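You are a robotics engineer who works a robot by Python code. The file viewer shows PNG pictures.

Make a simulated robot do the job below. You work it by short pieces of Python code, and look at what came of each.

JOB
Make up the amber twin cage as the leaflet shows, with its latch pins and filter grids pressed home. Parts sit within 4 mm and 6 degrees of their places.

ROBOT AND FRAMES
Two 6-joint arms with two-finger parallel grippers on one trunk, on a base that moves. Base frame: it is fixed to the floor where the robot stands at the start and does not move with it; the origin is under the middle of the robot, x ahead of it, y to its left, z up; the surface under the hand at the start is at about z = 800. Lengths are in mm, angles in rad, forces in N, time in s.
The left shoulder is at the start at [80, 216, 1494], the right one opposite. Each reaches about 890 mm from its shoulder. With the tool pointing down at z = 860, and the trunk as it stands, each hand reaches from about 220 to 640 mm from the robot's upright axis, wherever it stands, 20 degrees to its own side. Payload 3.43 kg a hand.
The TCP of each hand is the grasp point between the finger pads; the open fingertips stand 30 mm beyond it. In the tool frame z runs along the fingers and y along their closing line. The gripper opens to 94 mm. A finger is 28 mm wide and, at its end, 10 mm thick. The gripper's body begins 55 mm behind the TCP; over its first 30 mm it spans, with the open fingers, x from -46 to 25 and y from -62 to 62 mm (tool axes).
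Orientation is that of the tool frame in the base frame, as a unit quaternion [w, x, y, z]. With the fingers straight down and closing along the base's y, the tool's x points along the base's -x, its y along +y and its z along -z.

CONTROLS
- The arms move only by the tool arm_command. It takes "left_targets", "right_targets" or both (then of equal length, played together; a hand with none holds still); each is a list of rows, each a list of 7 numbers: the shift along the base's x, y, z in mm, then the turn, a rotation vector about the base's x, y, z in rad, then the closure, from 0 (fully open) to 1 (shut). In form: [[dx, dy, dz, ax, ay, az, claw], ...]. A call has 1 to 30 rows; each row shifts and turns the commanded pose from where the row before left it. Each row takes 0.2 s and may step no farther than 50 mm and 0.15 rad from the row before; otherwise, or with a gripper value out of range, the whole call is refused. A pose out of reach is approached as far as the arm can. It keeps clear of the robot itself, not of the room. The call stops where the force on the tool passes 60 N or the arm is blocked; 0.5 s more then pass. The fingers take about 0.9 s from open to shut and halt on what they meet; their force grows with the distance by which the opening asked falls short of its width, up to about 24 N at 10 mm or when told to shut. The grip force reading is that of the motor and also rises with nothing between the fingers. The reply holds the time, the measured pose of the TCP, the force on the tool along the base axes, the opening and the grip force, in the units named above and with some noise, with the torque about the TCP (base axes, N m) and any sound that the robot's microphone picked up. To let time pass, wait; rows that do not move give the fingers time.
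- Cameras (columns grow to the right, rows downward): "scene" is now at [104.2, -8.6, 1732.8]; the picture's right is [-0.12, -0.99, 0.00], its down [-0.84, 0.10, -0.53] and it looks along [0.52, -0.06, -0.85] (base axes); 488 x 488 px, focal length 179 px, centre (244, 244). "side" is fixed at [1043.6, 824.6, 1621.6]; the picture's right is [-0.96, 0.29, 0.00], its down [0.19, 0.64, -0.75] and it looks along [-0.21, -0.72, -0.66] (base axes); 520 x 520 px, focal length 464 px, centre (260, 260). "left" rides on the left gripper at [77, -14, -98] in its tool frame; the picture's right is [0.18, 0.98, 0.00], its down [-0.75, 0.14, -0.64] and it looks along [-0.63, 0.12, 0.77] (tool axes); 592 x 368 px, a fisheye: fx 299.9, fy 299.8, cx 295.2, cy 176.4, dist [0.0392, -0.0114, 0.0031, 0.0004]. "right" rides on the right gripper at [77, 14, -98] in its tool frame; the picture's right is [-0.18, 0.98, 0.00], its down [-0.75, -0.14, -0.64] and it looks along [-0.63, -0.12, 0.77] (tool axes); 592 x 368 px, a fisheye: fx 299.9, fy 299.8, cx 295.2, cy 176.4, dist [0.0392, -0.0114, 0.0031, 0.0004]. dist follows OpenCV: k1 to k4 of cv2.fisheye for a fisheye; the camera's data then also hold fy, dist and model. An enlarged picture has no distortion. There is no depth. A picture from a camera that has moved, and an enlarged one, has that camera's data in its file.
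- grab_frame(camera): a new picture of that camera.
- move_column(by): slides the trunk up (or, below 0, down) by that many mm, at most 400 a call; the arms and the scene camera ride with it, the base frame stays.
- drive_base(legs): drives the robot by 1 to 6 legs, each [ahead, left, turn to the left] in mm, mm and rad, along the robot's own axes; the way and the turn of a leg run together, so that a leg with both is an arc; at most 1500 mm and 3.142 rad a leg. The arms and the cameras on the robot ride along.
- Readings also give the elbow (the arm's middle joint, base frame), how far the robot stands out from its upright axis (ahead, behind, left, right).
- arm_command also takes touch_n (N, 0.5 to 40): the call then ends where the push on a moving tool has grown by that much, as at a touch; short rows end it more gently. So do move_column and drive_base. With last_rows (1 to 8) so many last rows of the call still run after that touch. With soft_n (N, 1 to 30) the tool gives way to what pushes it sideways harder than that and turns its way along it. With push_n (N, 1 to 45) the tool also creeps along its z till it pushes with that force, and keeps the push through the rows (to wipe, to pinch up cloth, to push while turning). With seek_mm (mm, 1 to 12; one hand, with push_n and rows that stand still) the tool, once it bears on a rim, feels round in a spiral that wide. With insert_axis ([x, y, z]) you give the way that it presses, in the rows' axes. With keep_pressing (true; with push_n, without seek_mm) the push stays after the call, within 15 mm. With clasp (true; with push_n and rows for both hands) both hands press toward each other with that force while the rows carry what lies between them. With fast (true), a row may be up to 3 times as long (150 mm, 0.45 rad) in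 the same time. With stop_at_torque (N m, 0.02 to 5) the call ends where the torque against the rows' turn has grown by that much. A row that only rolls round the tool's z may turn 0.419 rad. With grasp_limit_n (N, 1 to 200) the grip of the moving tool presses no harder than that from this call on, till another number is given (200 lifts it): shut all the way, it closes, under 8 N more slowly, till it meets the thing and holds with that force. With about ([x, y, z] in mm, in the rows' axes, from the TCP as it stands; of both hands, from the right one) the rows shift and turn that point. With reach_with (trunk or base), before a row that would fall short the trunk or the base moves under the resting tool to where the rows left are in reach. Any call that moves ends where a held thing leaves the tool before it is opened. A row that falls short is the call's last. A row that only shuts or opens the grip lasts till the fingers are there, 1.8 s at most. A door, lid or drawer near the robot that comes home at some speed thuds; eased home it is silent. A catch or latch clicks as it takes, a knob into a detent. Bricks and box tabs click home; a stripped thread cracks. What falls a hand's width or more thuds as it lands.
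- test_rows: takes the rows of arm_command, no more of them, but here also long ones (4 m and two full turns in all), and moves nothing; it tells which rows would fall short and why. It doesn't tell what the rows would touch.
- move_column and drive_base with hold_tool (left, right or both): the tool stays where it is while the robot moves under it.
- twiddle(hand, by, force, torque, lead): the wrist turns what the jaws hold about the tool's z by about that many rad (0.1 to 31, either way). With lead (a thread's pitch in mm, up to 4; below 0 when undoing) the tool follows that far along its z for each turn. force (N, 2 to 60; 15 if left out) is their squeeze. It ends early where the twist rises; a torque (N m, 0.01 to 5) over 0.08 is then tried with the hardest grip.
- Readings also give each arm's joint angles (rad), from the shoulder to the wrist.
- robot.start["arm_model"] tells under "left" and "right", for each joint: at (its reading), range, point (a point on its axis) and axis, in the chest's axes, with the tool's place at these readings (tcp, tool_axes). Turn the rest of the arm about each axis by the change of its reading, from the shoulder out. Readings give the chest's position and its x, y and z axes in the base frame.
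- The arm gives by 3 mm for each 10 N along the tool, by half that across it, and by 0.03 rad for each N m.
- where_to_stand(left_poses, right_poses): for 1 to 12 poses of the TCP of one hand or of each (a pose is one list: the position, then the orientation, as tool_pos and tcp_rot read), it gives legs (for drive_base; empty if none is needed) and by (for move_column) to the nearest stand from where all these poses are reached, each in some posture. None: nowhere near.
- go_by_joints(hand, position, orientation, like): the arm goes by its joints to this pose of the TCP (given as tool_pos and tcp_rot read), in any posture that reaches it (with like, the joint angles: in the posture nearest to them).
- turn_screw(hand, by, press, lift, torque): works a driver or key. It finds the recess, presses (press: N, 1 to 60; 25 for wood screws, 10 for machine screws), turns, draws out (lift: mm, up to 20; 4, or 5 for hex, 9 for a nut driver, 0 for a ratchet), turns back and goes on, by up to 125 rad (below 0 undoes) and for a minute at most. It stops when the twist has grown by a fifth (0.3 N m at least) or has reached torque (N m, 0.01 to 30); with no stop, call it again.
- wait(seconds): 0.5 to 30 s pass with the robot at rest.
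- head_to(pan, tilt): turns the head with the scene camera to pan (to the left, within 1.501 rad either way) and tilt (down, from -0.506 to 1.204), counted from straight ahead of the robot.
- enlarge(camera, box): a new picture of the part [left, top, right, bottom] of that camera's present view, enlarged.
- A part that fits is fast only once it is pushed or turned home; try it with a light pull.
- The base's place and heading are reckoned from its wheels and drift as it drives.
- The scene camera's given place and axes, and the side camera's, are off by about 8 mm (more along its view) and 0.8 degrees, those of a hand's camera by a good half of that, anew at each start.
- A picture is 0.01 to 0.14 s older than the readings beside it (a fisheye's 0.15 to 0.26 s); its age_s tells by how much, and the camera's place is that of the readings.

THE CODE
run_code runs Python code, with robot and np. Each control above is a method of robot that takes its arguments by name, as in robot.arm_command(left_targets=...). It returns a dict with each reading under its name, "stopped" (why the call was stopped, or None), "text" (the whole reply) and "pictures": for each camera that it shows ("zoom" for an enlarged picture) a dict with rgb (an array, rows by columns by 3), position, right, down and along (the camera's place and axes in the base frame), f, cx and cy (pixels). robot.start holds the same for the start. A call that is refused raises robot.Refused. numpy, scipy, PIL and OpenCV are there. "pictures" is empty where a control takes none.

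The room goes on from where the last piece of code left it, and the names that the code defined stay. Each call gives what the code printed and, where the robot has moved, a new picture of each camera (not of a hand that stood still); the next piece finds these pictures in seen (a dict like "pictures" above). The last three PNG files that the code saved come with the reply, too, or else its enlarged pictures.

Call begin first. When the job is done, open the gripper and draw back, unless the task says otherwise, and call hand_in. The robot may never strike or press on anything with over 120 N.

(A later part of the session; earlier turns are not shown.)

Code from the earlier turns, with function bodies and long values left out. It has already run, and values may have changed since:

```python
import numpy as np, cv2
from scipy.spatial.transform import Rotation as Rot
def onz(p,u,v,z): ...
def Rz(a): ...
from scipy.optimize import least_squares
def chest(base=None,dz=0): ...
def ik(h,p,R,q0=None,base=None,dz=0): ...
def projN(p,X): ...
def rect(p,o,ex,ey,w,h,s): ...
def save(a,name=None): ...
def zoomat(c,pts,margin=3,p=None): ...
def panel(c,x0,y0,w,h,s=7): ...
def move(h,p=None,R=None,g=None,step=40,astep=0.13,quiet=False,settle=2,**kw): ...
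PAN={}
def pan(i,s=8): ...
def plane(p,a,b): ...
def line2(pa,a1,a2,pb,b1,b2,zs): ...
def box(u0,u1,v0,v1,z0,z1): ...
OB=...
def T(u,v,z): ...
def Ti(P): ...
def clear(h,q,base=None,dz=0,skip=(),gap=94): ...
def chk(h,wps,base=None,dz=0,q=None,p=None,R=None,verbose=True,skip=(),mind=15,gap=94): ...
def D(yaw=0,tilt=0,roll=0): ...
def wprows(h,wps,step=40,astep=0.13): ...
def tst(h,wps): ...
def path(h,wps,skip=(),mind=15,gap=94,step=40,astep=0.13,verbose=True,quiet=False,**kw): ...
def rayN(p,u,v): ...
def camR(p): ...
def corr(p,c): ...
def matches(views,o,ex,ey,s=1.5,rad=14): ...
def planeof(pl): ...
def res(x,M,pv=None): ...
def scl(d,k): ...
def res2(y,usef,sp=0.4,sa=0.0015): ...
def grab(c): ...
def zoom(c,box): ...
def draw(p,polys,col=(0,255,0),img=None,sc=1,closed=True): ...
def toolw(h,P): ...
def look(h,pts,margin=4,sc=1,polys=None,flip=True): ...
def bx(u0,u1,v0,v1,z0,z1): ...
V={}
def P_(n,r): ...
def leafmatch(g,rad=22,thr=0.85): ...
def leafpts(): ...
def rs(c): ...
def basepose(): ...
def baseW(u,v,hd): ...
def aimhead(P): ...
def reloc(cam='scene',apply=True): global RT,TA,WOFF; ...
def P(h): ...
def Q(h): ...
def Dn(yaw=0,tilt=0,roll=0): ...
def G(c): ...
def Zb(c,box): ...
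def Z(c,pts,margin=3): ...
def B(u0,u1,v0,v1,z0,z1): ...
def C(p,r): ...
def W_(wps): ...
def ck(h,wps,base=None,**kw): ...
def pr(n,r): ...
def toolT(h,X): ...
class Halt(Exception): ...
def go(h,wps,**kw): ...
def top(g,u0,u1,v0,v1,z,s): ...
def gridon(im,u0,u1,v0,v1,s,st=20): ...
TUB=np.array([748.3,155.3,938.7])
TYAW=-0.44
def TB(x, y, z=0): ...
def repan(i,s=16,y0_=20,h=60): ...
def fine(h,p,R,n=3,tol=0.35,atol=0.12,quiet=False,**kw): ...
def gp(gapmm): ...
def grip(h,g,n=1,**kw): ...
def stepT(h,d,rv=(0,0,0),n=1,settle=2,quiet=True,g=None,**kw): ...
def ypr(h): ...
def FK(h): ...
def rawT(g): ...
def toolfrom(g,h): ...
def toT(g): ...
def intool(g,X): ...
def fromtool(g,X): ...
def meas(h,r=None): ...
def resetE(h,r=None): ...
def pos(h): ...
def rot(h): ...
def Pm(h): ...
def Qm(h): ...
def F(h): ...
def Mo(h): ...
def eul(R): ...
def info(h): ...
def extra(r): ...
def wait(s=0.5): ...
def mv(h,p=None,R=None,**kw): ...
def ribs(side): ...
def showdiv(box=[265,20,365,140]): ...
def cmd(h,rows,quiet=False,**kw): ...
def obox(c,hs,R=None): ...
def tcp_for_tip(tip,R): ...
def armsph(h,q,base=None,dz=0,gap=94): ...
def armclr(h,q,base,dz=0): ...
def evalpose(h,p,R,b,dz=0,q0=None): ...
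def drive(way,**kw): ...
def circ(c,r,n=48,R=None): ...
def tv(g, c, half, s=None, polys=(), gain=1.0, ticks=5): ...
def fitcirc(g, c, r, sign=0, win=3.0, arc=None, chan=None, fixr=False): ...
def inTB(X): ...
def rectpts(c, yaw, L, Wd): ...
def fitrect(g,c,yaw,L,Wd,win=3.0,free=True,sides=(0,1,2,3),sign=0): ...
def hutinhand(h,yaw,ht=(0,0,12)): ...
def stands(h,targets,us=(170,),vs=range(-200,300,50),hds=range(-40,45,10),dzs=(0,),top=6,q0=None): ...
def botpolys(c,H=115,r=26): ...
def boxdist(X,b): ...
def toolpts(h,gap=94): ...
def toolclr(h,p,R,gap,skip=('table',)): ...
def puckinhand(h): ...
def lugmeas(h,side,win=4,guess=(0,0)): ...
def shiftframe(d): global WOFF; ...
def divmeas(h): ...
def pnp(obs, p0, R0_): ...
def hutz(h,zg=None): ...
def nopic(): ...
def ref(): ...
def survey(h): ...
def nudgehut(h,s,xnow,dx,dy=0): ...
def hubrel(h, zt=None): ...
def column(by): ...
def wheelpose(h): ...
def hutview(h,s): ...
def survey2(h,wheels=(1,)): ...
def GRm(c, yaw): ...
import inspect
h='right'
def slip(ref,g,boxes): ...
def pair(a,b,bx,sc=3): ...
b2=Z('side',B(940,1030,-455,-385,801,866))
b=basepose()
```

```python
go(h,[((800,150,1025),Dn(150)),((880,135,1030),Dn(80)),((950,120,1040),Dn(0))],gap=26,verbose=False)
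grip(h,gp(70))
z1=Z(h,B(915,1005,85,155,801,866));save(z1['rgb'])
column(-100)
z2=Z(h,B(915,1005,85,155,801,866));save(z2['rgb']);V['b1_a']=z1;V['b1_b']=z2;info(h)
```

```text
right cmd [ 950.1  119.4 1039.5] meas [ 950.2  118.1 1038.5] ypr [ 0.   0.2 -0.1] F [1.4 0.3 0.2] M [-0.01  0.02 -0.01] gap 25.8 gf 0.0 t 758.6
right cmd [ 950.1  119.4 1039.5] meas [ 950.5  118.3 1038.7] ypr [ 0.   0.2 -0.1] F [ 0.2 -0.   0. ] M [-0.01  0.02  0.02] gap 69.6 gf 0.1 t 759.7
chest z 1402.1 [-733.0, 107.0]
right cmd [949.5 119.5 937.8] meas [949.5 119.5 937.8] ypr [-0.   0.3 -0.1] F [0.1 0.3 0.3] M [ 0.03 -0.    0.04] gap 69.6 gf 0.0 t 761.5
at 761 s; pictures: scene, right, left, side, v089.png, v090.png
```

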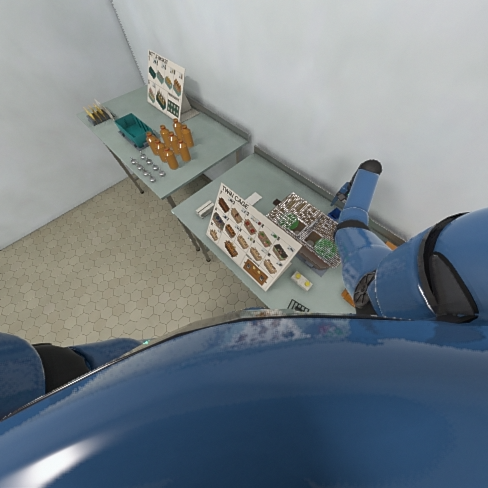

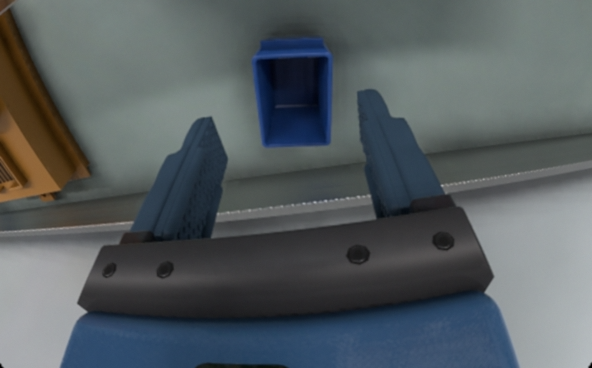

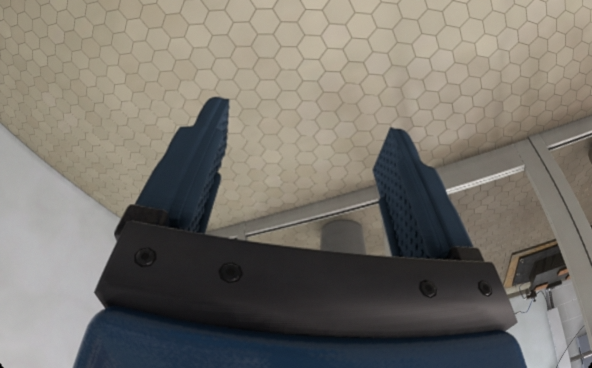

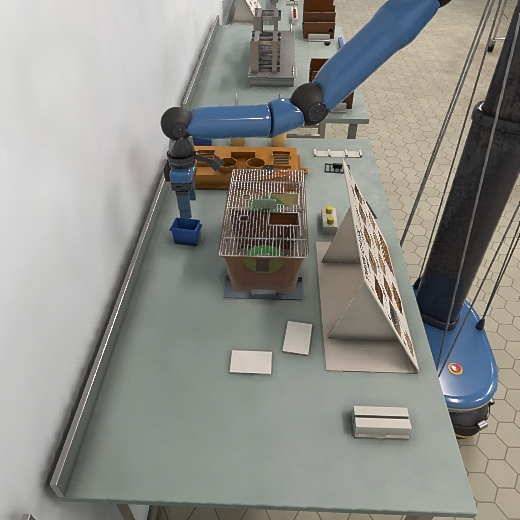

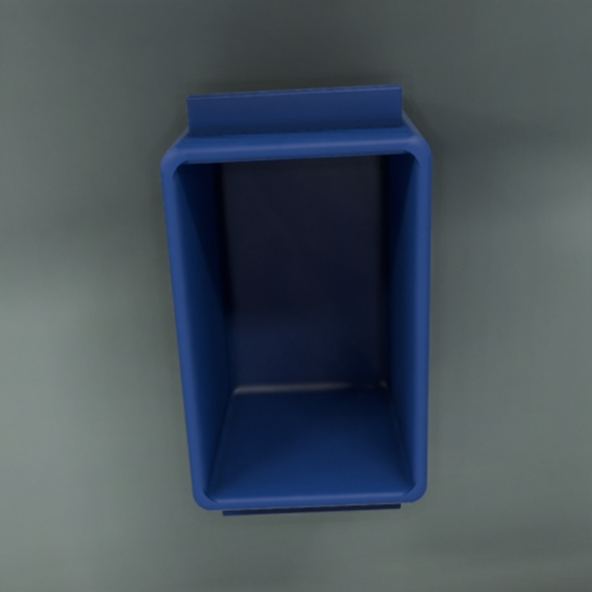

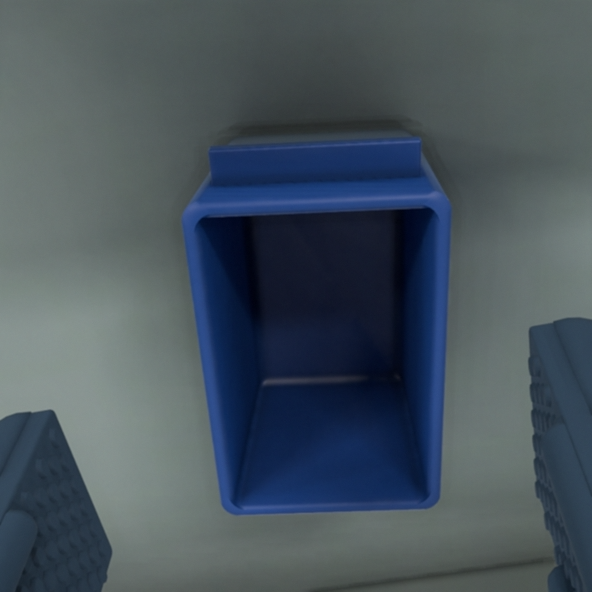

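```python
sd=V['side_blue1']
def hopfit(x):
    u,v,zt,yaw,L,W,Ll,Wl,dl=x[:9];R=Rz(np.radians(yaw));c=np.array([u,v,zt]);o=[]
    def add(g,m,uv,sh=(0,0)):
        a,b=projN(g,(c+R@np.array(m))[None]);o.extend([a[0]+sh[0]-uv[0],b[0]+sh[1]-uv[1]])
    for g,pts,sh in((z2,[(181,204),(453,194),(440,508),(222,515),(210,149),(420,139)],(0,0)),(z1,[(159,151),(433,138),(427,502),(193,510),(187,97),(402,85)],x[9:11])):
        for m,uv in zip([(-L/2,-W/2,0),(-L/2,W/2,0),(L/2,W/2,0),(L/2,-W/2,0),(-Ll/2,-Wl/2,-dl),(-Ll/2,Wl/2,-dl)],pts): add(g,m,uv,sh)
    add(z1,(Ll/2,-Wl/2,-dl),(222,515),x[9:11]);add(z1,(Ll/2,Wl/2,-dl),(401,508),x[9:11])
    for m,uv in zip([(L/2,-W/2,0),(-L/2,-W/2,0),(-L/2,W/2,0),(L/2,W/2,0),(-Ll/2,-Wl/2,-dl),(-Ll/2,Wl/2,-dl),(Ll/2,Wl/2,-dl)],[(153,79),(432,109),(376,235),(85,203),(458,159),(412,263),(72,227)]): add(sd,m,uv,x[11:13])
    return np.r_[o,x[9:11]/3,x[11:13]/6]
s=least_squares(hopfit,[960,120,863,-5,66,46,80,40,12,0,0,0,0]);print(s.x.round(2),np.abs(s.fun).max())
HP=s.x
for uv in[(137,388),(391,412)]: print(onz(sd,uv[0]-HP[11],uv[1]-HP[12],801))
```

```text
[962.3  120.17 857.16  -8.19  68.73  49.67  81.62  39.69  11.2   -6.68   9.49   9.68 -24.1 ] 4.016068642008107
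[995.419 138.684 801.   ]
[933.775 145.731 801.   ]
at 761 s; pictures: none, as the robot has not moved
```

```python
obs=[]
for p,R in[((950,180,930),Dn(0)),((950,60,930),Dn(0))]:
    go(h,[(p,R)],gap=70,verbose=False,quiet=True)
    z=Z(h,B(915,1005,85,155,801,866));obs.append(z)
for zt in(856,858,860,862,864):
    print(zt,[np.r_[f[0][:2],f[1:]].round(2) for f in[fitrect(z,(962.3+(857-zt)*0.55,120.2+(z['position'][1]-120)*(zt-857)/170,zt),-8.2,68.7*(1-(zt-857)/170),49.7*(1-(zt-857)/170),win=1.2,sides=(0,1,2,3)) for z in obs]])
save(np.hstack([z['rgb'] for z in obs]))
```

```text
856 [array([962.15, 119.3 ,  -8.38,  70.71,  49.4 ,   0.9 ]), array([962.51, 121.64,  -8.13,  70.13,  50.11,   0.92])]
858 [array([961.21, 120.17,  -8.31,  69.89,  48.78,   0.92]), array([961.48, 121.22,  -8.03,  69.2 ,  49.48,   0.93])]
860 [array([960.19, 121.07,  -8.44,  69.08,  48.28,   0.92]), array([960.49, 120.76,  -8.07,  68.43,  48.92,   0.91])]
862 [array([959.25, 121.94,  -8.3 ,  68.24,  47.68,   0.93]), array([959.48, 120.33,  -8.  ,  67.61,  48.32,   0.93])]
864 [array([958.27, 122.83,  -8.39,  67.42,  47.16,   0.93]), array([958.49, 119.89,  -7.99,  66.78,  47.69,   0.95])]
at 764 s; pictures: scene, right, side, v091.png
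```

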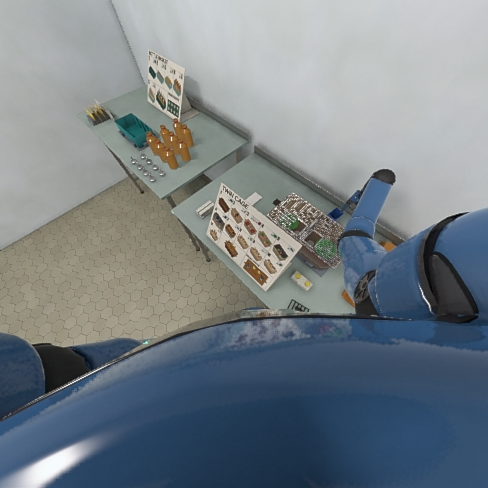

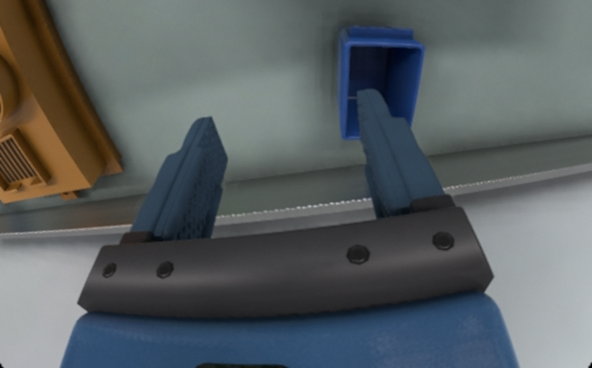

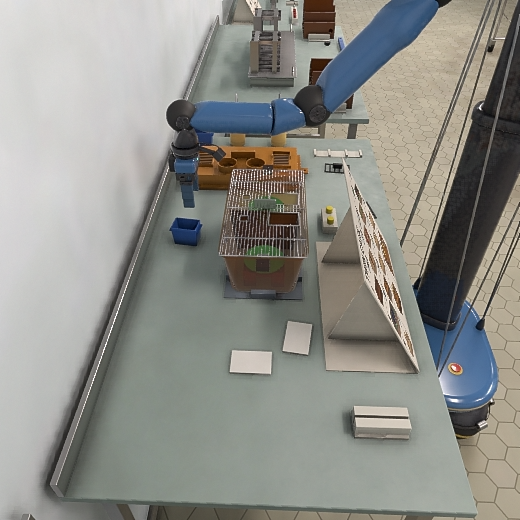

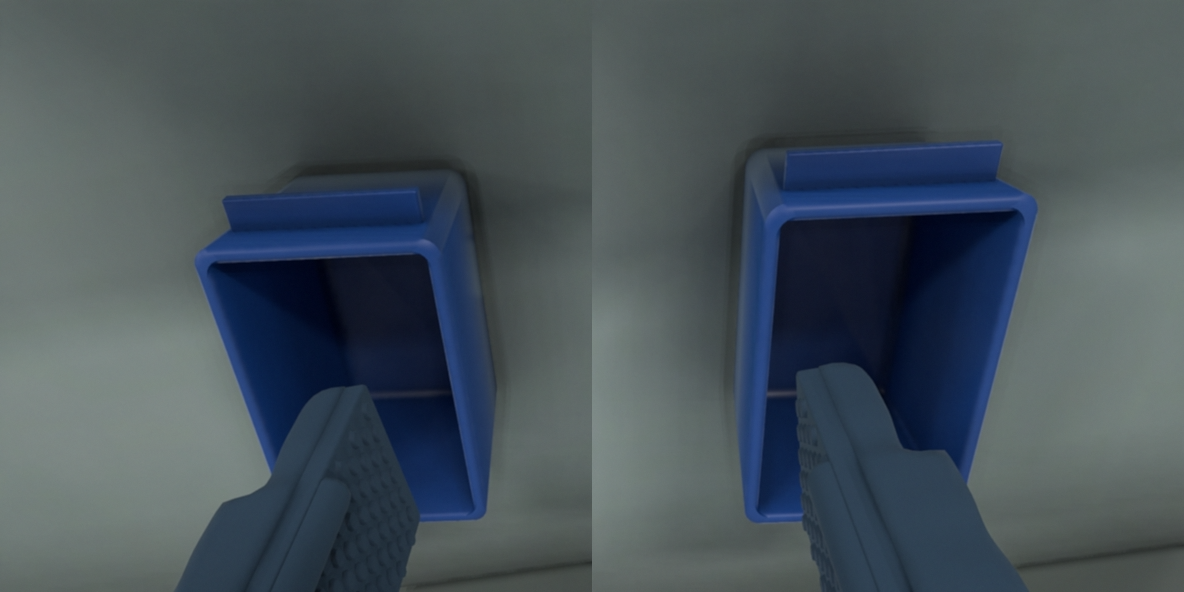

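```python
OB.pop('blue1',None)
ZH=859.5
def hopmeas(h,c,yaw,z=None,win=3.0,sides=(0,1,2,3)):
    zz=Z(h,C(c,48)) if z is None else z
    f=fitrect(zz,c,yaw,69,48.7,win=win,free=False,sides=sides);f=fitrect(zz,f[0],f[1],69,48.7,win=1.0,sides=sides)
    tp,tR=zz['tool'];d=f[0]-tp
    print('hopper',f[0].round(1),'yaw %.2f L %.1f W %.1f q %.2f'%f[1:],'| -TCP',d.round(1),'dyaw %.2f'%(f[1]-eul(tR)[0]))
    return f[0],f[1],d,f[1]-eul(tR)[0],zz
go(h,[((960.3,120.9,905),Dn(-8.2))],gap=70,verbose=False)
c,yw,d,dy,zz=hopmeas(h,(960.4,120.9,ZH),-8.2,win=2)
stepT(h,(d[0],d[1],0),rv=(0,0,dy))
stepT(h,(0,0,-(-d[2]-10.5)),n=3,touch_n=4,quiet=False)
c,yw,d,dy,zz=hopmeas(h,c,yw,win=2);save(draw(zz,[rectpts(c,yw,69,48.7)]) if 0 else zz['rgb'])
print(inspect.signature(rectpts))
```

```text
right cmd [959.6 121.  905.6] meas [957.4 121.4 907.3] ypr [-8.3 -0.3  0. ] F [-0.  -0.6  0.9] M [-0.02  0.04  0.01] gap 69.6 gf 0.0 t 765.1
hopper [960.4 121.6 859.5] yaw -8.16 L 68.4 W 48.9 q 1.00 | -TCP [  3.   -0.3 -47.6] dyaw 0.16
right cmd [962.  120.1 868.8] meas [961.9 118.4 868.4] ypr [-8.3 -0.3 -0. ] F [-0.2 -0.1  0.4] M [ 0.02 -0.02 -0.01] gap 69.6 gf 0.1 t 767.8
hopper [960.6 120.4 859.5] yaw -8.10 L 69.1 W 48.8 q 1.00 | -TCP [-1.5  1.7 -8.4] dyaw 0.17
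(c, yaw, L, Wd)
at 768 s; pictures: scene, right, side, v092.png
```

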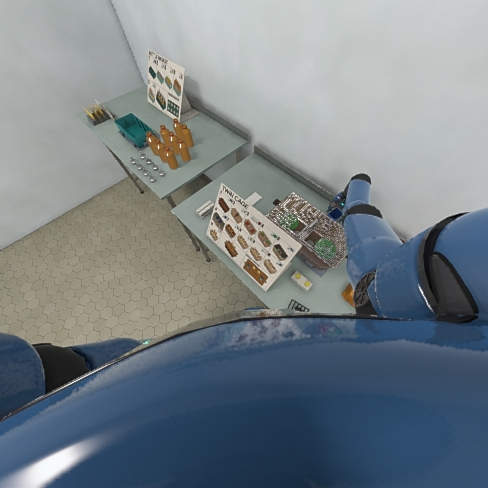

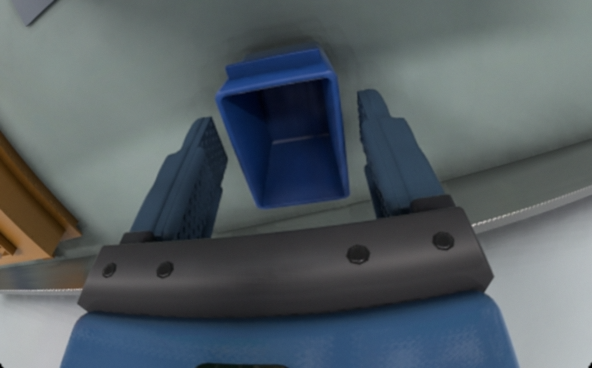

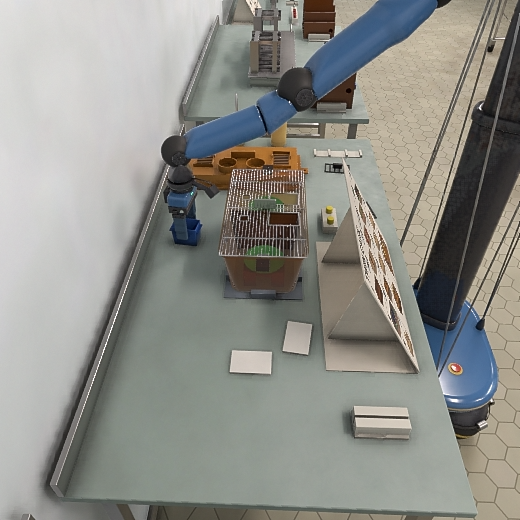

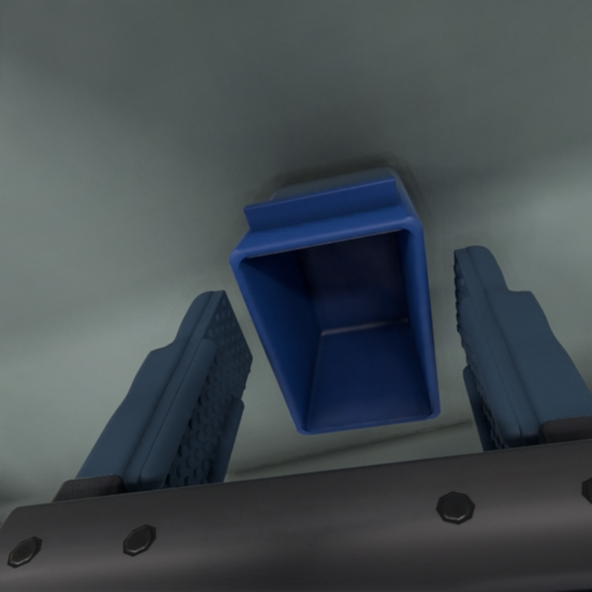

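```python
stepT(h,(-1.3,1.6,1.0))
grip(h,gp(54));grip(h,1.0,2)
def hopin(h,guess=None):
    g=G(h);tp,tR=g['tool'];gs=HIN if guess is None else guess
    c0=tp+tR@gs;zz=Z(h,C(c0,48));tp,tR=zz['tool'];c0=tp+tR@gs
    f=fitrect(zz,c0,eul(tR)[0],69,48.7,win=2.5,free=True);f=fitrect(zz,f[0],f[1],f[2],f[3],win=1.0)
    # depth from the apparent size
    k=(f[2]+f[3])/(69+48.7);c=zz['position']+(f[0]-zz['position'])/k
    m=tR.T@(c-tp);print('in hand',m.round(1),'dyaw %.2f L %.1f W %.1f q %.2f'%(f[1]-eul(tR)[0],*f[2:]));return m,zz
HIN,za=hopin(h,np.array([0,0,9.5]))
stepT(h,(0,0,8),n=3,quiet=False);wait(0.8)
m,zb=hopin(h)
save(np.hstack([za['rgb'],zb['rgb']]))
```

```text
right cmd [960.6 121.4 869.7] meas [960.2 120.4 868. ] ypr [-7.7 -0.4 -0.1] F [ 0.2  0.2 -0.2] M [-0.04 -0.01  0.  ] gap 53.4 gf 0.2 t 769.3
right cmd [960.6 121.4 869.7] meas [960.5 120.5 868.1] ypr [-7.7 -0.3 -0.1] F [-0.2 -0.9  0.5] M [-0.01 -0.03 -0.02] gap 48.7 gf 24.5 t 770.3
in hand [0.8 0.3 6.8] dyaw 0.05 L 72.2 W 48.6 q 0.98
right cmd [960.7 121.2 877.1] meas [961.  120.6 875.3] ypr [-7.8 -0.2 -0.1] F [ 0.1  0.6 -0.6] M [ 0.01  0.03 -0.02] gap 48.7 gf 23.8 t 771.4
in hand [0.6 0.3 6.9] dyaw 0.01 L 70.3 W 47.3 q 0.98
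at 772 s; pictures: scene, right, side, v093.png
```

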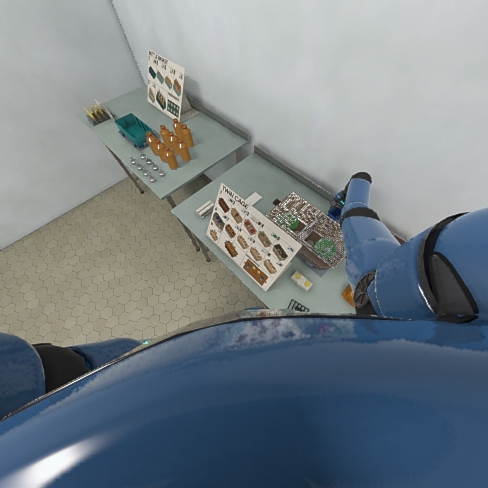

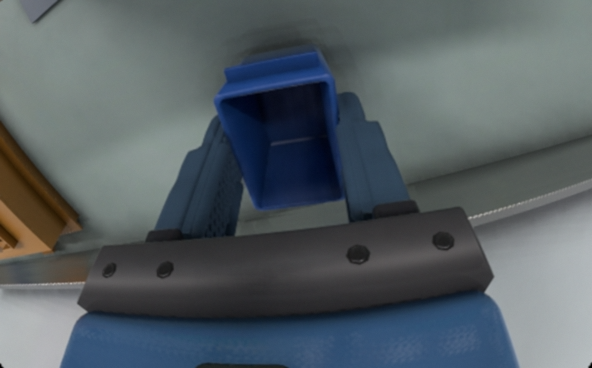

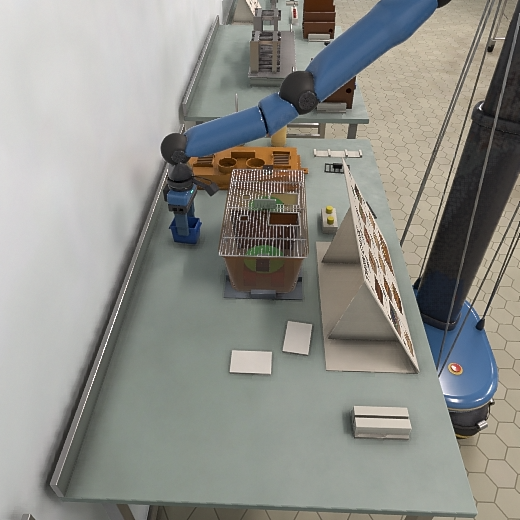

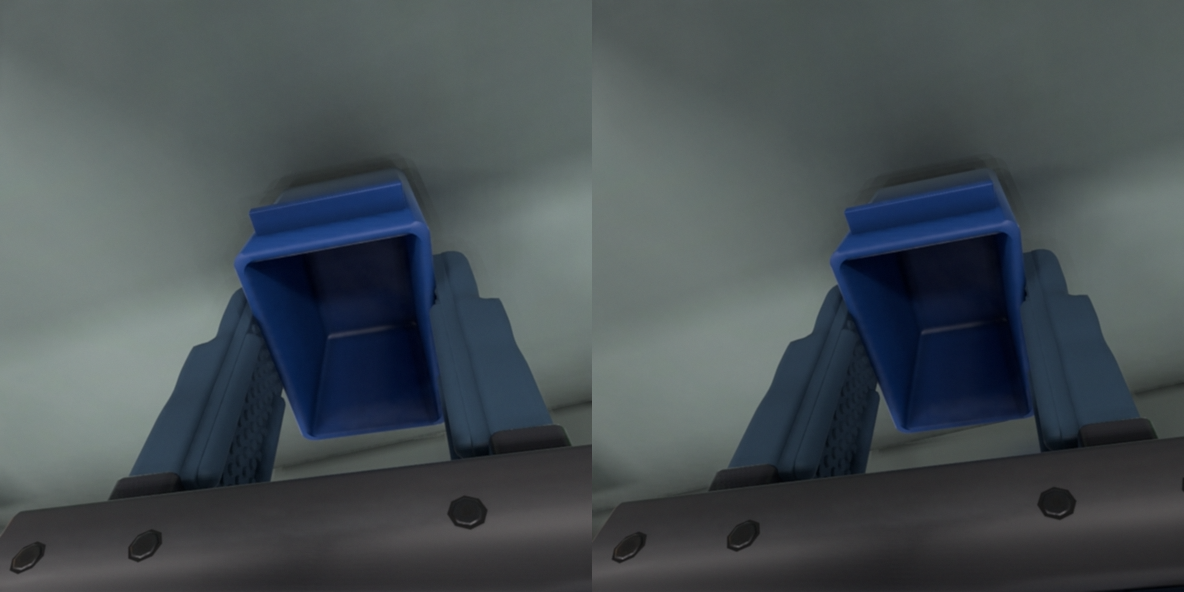

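```python
HB=[(212,75,250,112),(300,62,345,95),(245,185,290,215)]
href=G(h)
def chkslip(ref,bx,lim=2.0):
    g=G(h);s=slip(ref,g,bx);print('z %.0f'%Pm(h)[2],s)
    m=np.median([abs(x[0])+abs(x[1]) for x in s])
    if m>lim: save(np.hstack([ref['rgb'],g['rgb']]));raise Halt('slip')
    return g
for by in(15,25,30,30):
    column(by);chkslip(href,HB)
for zt in(1010,1040):
    go(h,[((955,121,zt),Dn(-4))],gap=49,step=15,verbose=False,quiet=True);chkslip(href,HB)
m,zb=hopin(h)
```

```text
chest z 1416.6 [-748.0, 92.0]
z 890 [(0.0, 0.0, 0.99), (0.0, 0.0, 0.97), (-1.25, -4.0, 0.95)]
chest z 1439.8 [-773.0, 67.0]
z 916 [(0.0, 0.0, 0.98), (0.25, 0.0, 0.89), (-0.5, -0.5, 0.95)]
chest z 1472.3 [-803.0, 37.0]
z 945 [(-0.25, 0.0, 0.96), (0.25, 0.0, 0.86), (-0.25, 0.25, 0.95)]
chest z 1500.2 [-833.0, 7.0]
z 976 [(-0.25, 0.0, 0.95), (0.25, 0.0, 0.86), (-2.0, -6.5, 0.87)]
z 1012 [(-3.25, 6.75, 0.94), (1.5, 6.0, 0.82), (-2.5, 8.0, 0.91)]
Traceback (most recent call last):
  File "code145", line 11, in <module>
    go(h,[((955,121,zt),Dn(-4))],gap=49,step=15,verbose=False,quiet=True);chkslip(href,HB)
                                                                          ~~~~~~~^^^^^^^^^
  File "code145", line 6, in chkslip
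    if m>lim: save(np.hstack([ref['rgb'],g['rgb']]));raise Halt('slip')
                                                     ^^^^^^^^^^^^^^^^^^
Halt: slip
at 778 s; pictures: scene, right, left, side, v094.png
```

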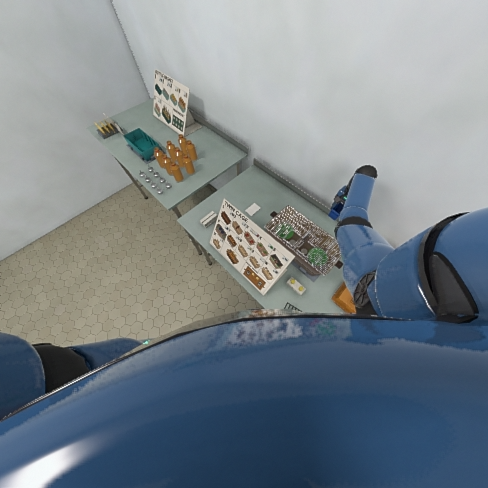

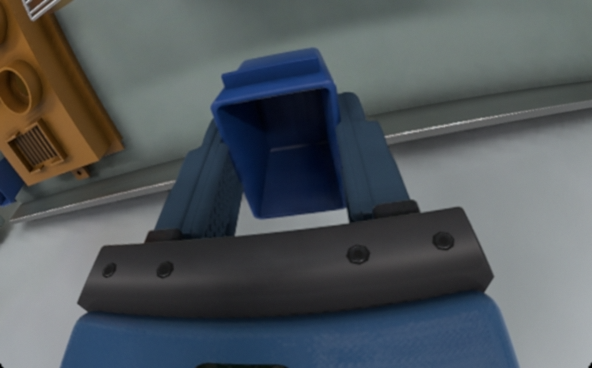

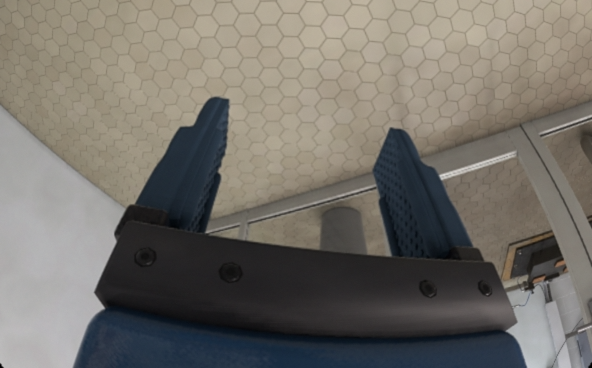

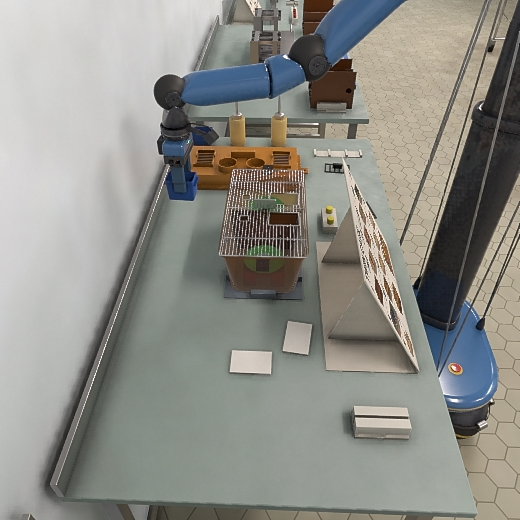

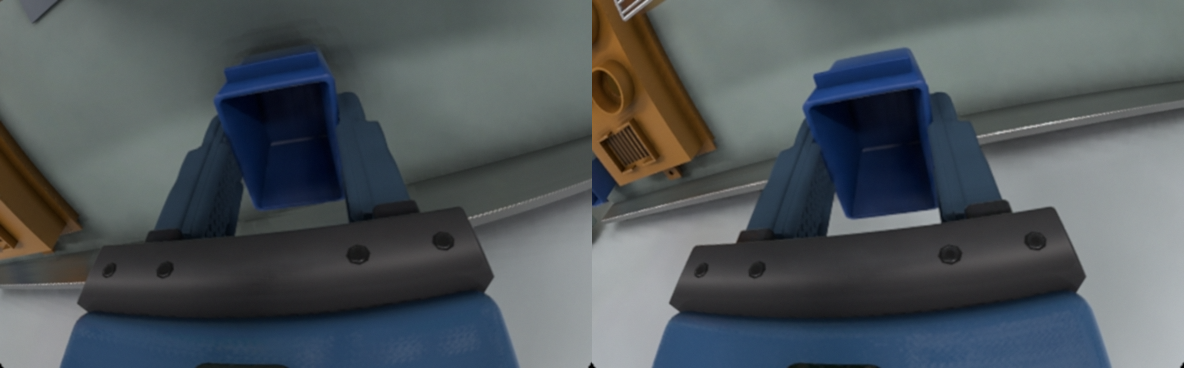

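```python
info(h)
g=G(h);tp,tR=g['tool'];zz=Z(h,C(tp+tR@np.array([0,0,15]),50));save(cv2.resize(zz['rgb'],None,fx=2,fy=2,interpolation=cv2.INTER_CUBIC));V['hop_in']=zz
p=Pm(h);sd=Z('side',B(p[0]-50,p[0]+50,p[1]-40,p[1]+40,p[2]-75,p[2]+20));save(sd['rgb'])
```

```text
right cmd [ 955.3  120.5 1010.8] meas [ 955.5  120.1 1011.7] ypr [-4.4  0.  -0. ] F [-0.2  1.3  0.1] M [ 0.04 -0.01  0.  ] gap 48.7 gf 23.8 t 777.5
at 778 s; pictures: v095.png, v096.png
```

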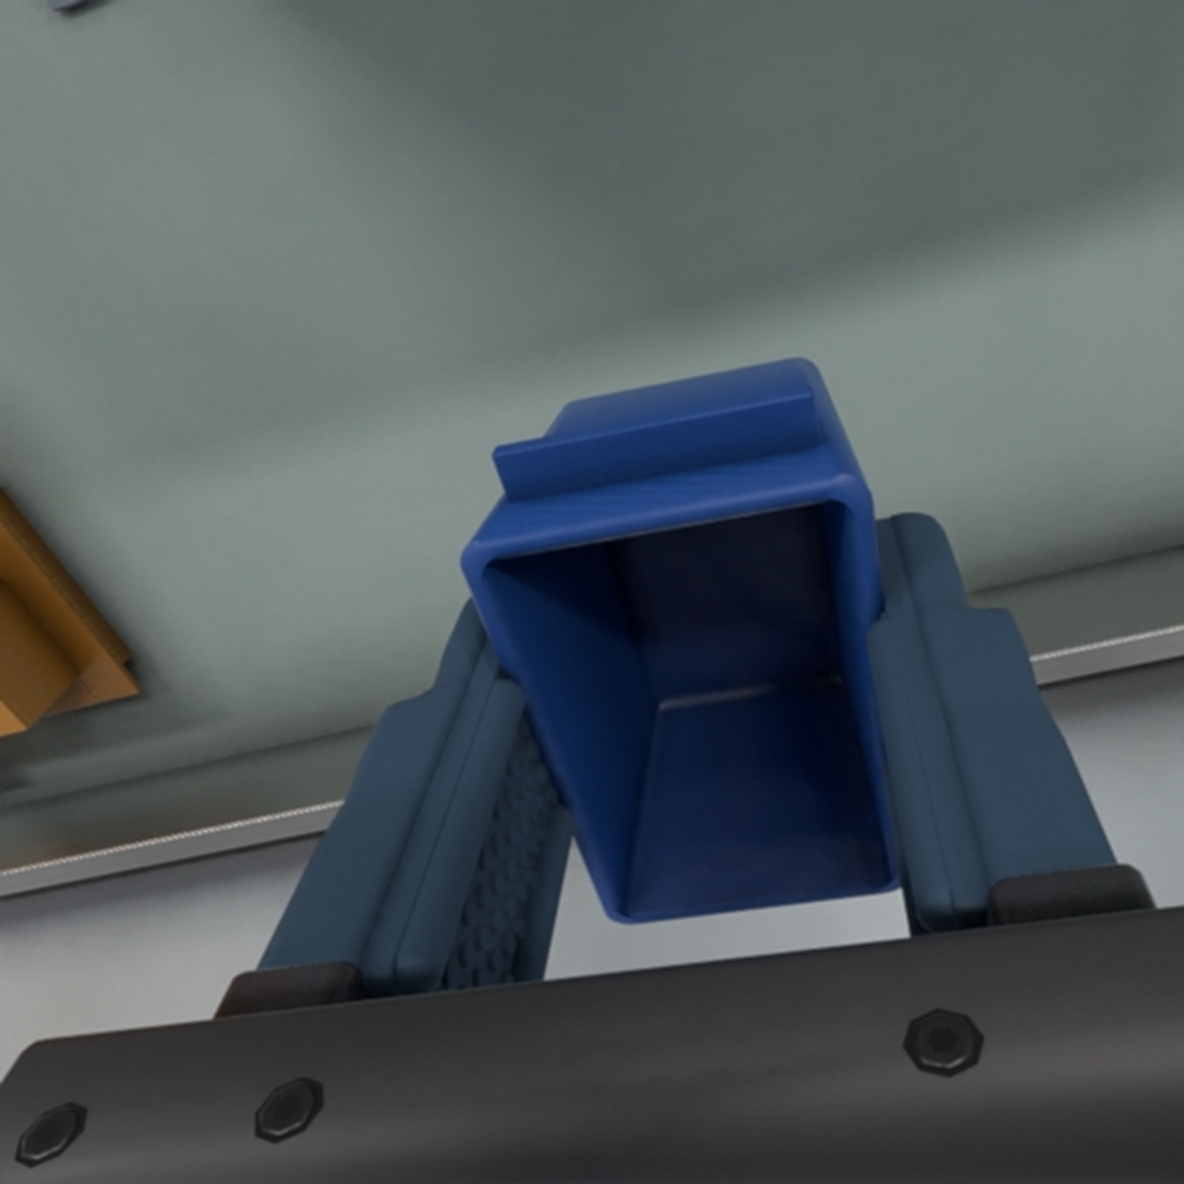

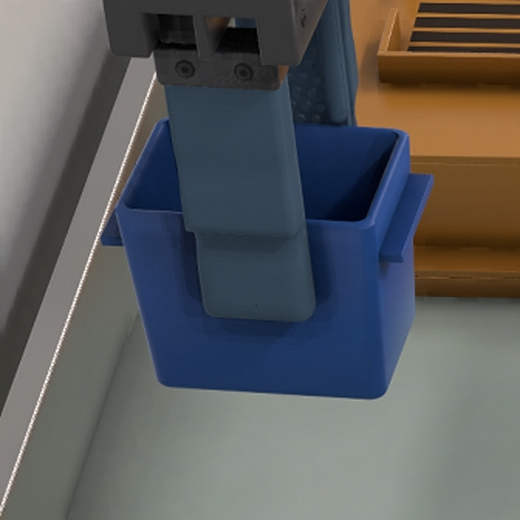

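```python
def edgefit(views,segs,p0,R0,win=(8,4,2.5),dof=None,prior=None):
    # fit a rigid pose so that model segments lie on image edges; views: list of (picture, list of segment indices)
    p=np.array(p0,float);R=R0.copy()
    for w in win:
        O=[]
        for g,idx in views:
            img=cv2.GaussianBlur(g['rgb'].astype(np.float32),(0,0),1.0)
            for i in idx:
                a,b=np.array(segs[i],float);n=max(6,int(np.linalg.norm(b-a)/2.5));n=min(n,40);M=np.linspace(a,b,n)
                u,v=projN(g,p+M@R.T);u2,v2=projN(g,p+(M+(b-a)/np.linalg.norm(b-a)*0.5)@R.T)
                tg=np.c_[u2-u,v2-v];tg/=np.linalg.norm(tg,axis=1)[:,None];nr=np.c_[-tg[:,1],tg[:,0]];t=np.linspace(-w,w,int(8*w)+1)
                U=u[:,None]+t*nr[:,:1];Vv=v[:,None]+t*nr[:,1:]
                pf=cv2.remap(img,(U-.5).astype(np.float32),(Vv-.5).astype(np.float32),cv2.INTER_LINEAR)
                d=np.linalg.norm(np.gradient(cv2.GaussianBlur(pf,(9,1),2),axis=1),axis=-1);k=d.argmax(1)
                ok=(k>1)&(k<len(t)-2)&(d.max(1)>0.3)&(u>2)&(v>2)&(u<img.shape[1]-2)&(v<img.shape[0]-2)
                if ok.any(): O.append((g,M[ok],np.c_[U[np.arange(n),k],Vv[np.arange(n),k]][ok],nr[ok]))
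        msk=np.ones(6) if dof is None else np.array(dof,float)
        def f(x):
            x=x*msk;Rr=Rot.from_rotvec(x[3:]).as_matrix()@R;o=[]
            for g,M,uv,nr in O:
                u,v=projN(g,p+x[:3]+M@Rr.T);o.append((u-uv[:,0])*nr[:,0]+(v-uv[:,1])*nr[:,1])
            return np.r_[np.concatenate(o),1e-3*x]
        s=least_squares(f,np.zeros(6),loss='cauchy',f_scale=max(0.7,w/5),x_scale=[1,1,1,.01,.01,.01]);x=s.x*msk
        p=p+x[:3];R=Rot.from_rotvec(x[3:]).as_matrix()@R
    return p,R,float(np.mean(np.abs(s.fun[:-6])<1.0))
def drawsegs(g,segs,p,R,sc=1,col=(0,255,0),img=None):
    return draw(g,[p+np.array(s,float)@R.T for s in segs],col,img=img,sc=sc,closed=False)
mp=[(-34.5,-24.35,0),(-34.5,24.35,0),(34.5,24.35,0),(34.5,-24.35,0),(-40.3,-19.6,-11),(-40.3,19.6,-11)]
uv=np.array([(458,553),(866,472),(902,888),(613,924),(494,449),(812,394)])/2
tp,tR=zz['tool']
p,R,e=pnp([(zz,m,x) for m,x in zip(mp,uv)],tp+[0,0,-3],Rz(np.radians(-4.4)))
print(tR.T@(p-tp),Rot.from_matrix(Rz(np.radians(-eul(tR)[0]))@R).as_rotvec(degrees=True),e)
uv0=np.array([(233,258),(428,214),(445,423),(304,440),(250,209),(401,183)])
tp0,tR0=za['tool']
p0,R0,e=pnp([(za,m,x) for m,x in zip(mp,uv0)],tp0+[0,0,-8],Rz(np.radians(-7.7)))
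print(tR0.T@(p0-tp0),Rot.from_matrix(Rz(np.radians(-eul(tR0)[0]))@R0).as_rotvec(degrees=True),e)
bot=[(-30,-20.5,-58.5),(-30,20.5,-58.5),(30,20.5,-58.5),(30,-20.5,-58.5)]
im=np.hstack([draw(g_,[p_+np.array(mp[:4])@R_.T,p_+np.array(bot)@R_.T,p_+np.array(mp[4:])@R_.T]) for g_,p_,R_ in((za,p0,R0),(zz,p,R))]);save(im)
save(draw(sd,[p+np.array(mp[:4])@R.T,p+np.array(bot)@R.T]))
```

```text
[-3.796 -0.154  4.923] [-0.855  0.798 -0.498] 3.261999712740419
[-2.984 -0.017 10.664] [  -0.946    3.33  -172.229] 4.214763304681753
at 778 s; pictures: v097.png, v098.png
```

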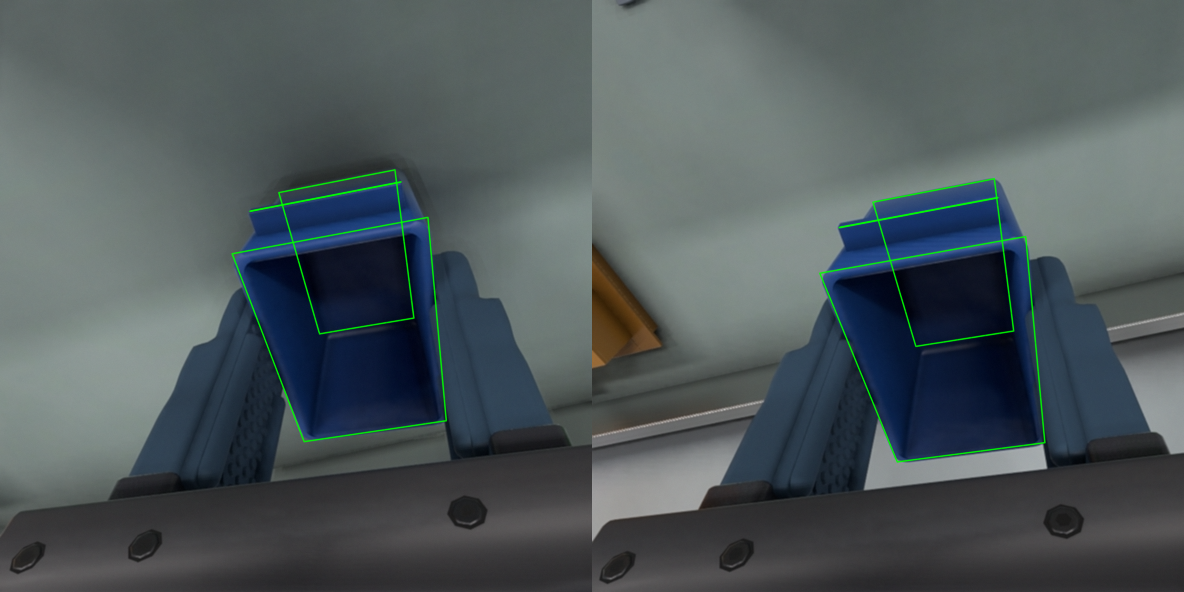

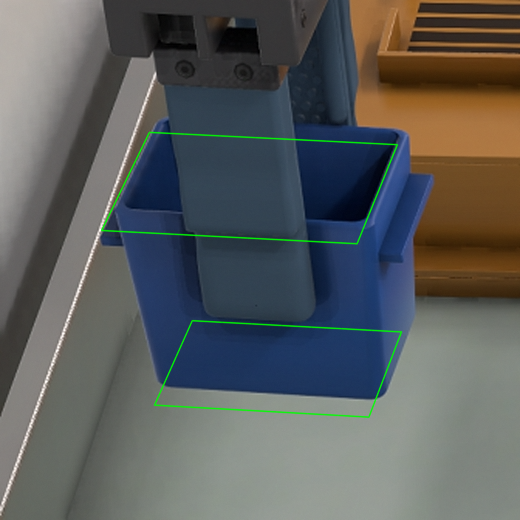

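```python
import types,dis
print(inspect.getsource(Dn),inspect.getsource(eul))
R0=np.diag([-1.,1,-1])
used={}
def names(co):
    s=set(i.argval for i in dis.get_instructions(co) if i.opname=='LOAD_GLOBAL')
    for k in co.co_consts:
        if isinstance(k,types.CodeType): s|=names(k)
    return s
for n_,f_ in list(globals().items()):
    if isinstance(f_,types.FunctionType) and f_.__globals__ is globals():
        for x_ in names(f_.__code__):
            if x_ in globals() and not isinstance(globals()[x_],(types.FunctionType,types.ModuleType,type)): used.setdefault(x_,[]).append(n_)
print({k:v[:3] for k,v in used.items()})
print(eul(Q(h)),eul(tR))
```

```text
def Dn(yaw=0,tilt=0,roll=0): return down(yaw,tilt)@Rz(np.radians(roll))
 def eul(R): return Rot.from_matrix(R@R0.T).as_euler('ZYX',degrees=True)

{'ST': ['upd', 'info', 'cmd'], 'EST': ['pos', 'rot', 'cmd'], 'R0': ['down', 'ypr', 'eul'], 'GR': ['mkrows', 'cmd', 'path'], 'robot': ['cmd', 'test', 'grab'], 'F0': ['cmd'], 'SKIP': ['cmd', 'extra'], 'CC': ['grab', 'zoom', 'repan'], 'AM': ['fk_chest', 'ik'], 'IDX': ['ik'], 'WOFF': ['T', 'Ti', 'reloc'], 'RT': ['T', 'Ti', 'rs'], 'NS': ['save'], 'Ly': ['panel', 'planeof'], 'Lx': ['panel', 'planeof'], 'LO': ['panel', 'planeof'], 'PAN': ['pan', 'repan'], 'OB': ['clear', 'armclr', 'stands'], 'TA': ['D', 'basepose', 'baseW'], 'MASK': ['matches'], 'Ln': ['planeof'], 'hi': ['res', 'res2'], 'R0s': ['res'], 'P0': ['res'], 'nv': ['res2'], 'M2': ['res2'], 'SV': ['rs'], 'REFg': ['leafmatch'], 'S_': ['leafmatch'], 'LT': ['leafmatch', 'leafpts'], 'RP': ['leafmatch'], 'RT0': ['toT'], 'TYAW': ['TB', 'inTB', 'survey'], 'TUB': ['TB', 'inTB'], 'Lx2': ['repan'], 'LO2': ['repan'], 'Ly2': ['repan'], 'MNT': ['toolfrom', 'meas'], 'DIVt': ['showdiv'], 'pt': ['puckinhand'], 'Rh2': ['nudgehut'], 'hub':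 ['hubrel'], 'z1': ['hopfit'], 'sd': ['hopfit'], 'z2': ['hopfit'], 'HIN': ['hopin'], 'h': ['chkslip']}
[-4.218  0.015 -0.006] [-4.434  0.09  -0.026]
at 778 s; pictures: none, as the robot has not moved
```

```python
href=G(h);HB=[(208,82,246,119),(300,68,345,101),(215,60,250,90)]
HL=TB(-42,-45,3);HR=TB(42,-45,3);print(HL,HR)
go(h,[((930,180,1028),Dn(-2)),((880,197,1028),Dn(TYAW))],gap=49,step=18,verbose=False,quiet=True);chkslip(href,HB)
go(h,[((HL[0],HL[1],1022),Dn(TYAW))],gap=49,step=18,verbose=True);g=chkslip(href,HB)
zz=Z(h,C(HL,60));gridc=TB(0,0,3)
save(draw(zz,GRm(gridc,180+TYAW),sc=2));print(zz['tool'][0])
```

```text
[703.624 197.644 941.7  ] [702.979 113.647 941.7  ]
z 1030 [(0.25, -0.25, 0.98), (0.0, 0.0, 0.97), (0.25, 0.25, 0.99)]
[ 704.  198. 1022.] err 0.0 mar 0.07 [ 0.32  0.15  0.    1.79 -0.   -1.94  0.68] clr (25, 'gridh', 'finger')
right cmd [ 703.8  197.5 1021.7] meas [ 704.4  197.2 1020.9] ypr [-0.4  0.2 -0.1] F [-0.4  0.3 -0.9] M [-0.01 -0.03 -0.01] gap 48.7 gf 24.2 t 782.2
z 1021 [(1.5, -0.25, 0.89), (-0.5, 0.25, 0.88), (1.25, 1.75, 0.63)]
[ 704.267  197.377 1020.77 ]
at 782 s; pictures: scene, right, side, v099.png
```

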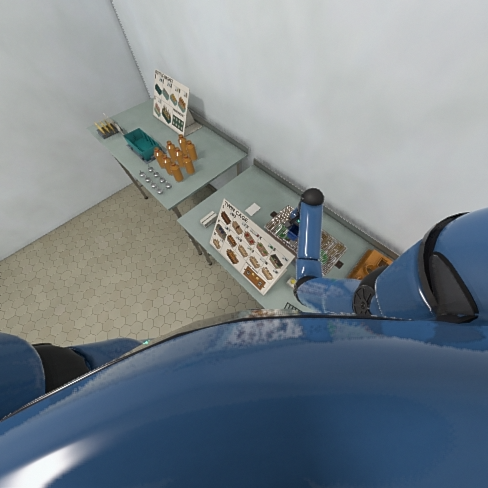

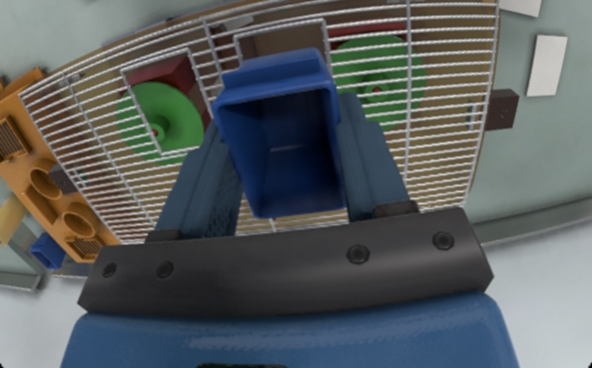

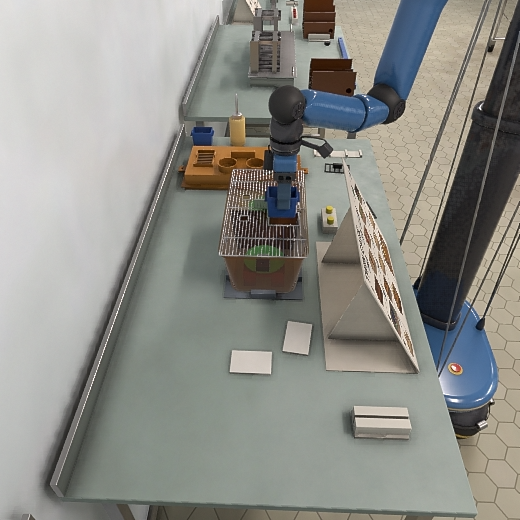

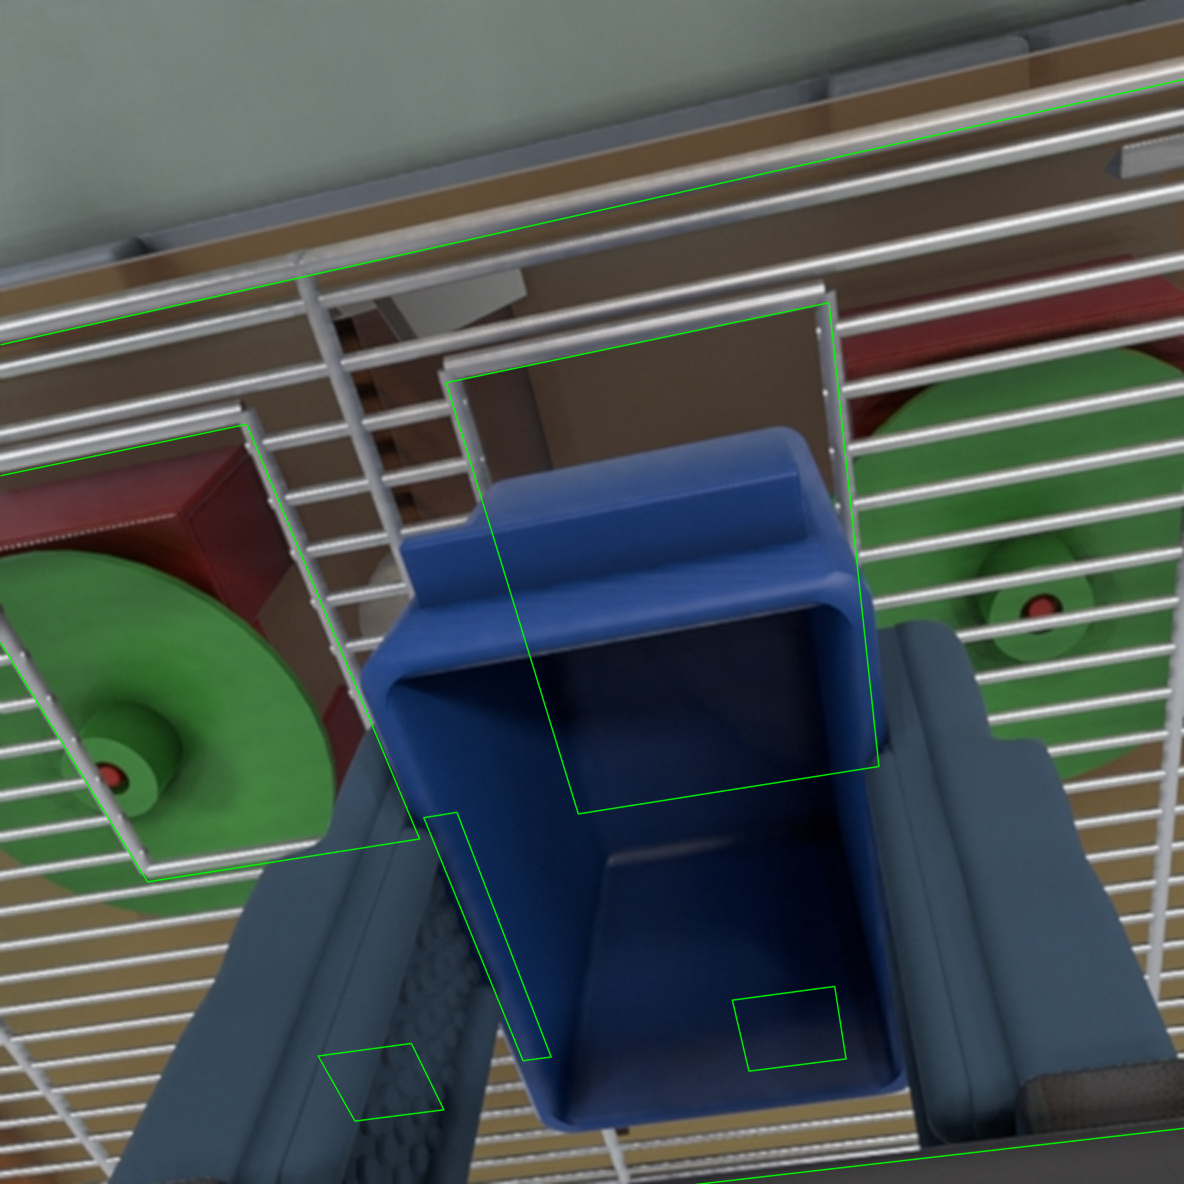

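```python
stepT(h,(-2.8,0.5,0))
stepT(h,(0,0,-22),n=3,touch_n=3,quiet=False)
sd_=Z('side',B(650,760,165,230,935,1000));save(cv2.resize(sd_['rgb'],None,fx=2,fy=2,interpolation=cv2.INTER_CUBIC))
zz=Z(h,C(HL,60));save(cv2.resize(zz['rgb'],None,fx=1.5,fy=1.5,interpolation=cv2.INTER_CUBIC))
```

```text
right cmd [700.9 197.8 998.8] meas [699.7 197.4 997.6] ypr [-0.5  0.1 -0.1] F [ 0.3 -0.4 -0.3] M [ 0.02 -0.02 -0.01] gap 48.7 gf 23.8 t 784.3
at 784 s; pictures: scene, right, side, v100.png, v101.png
```

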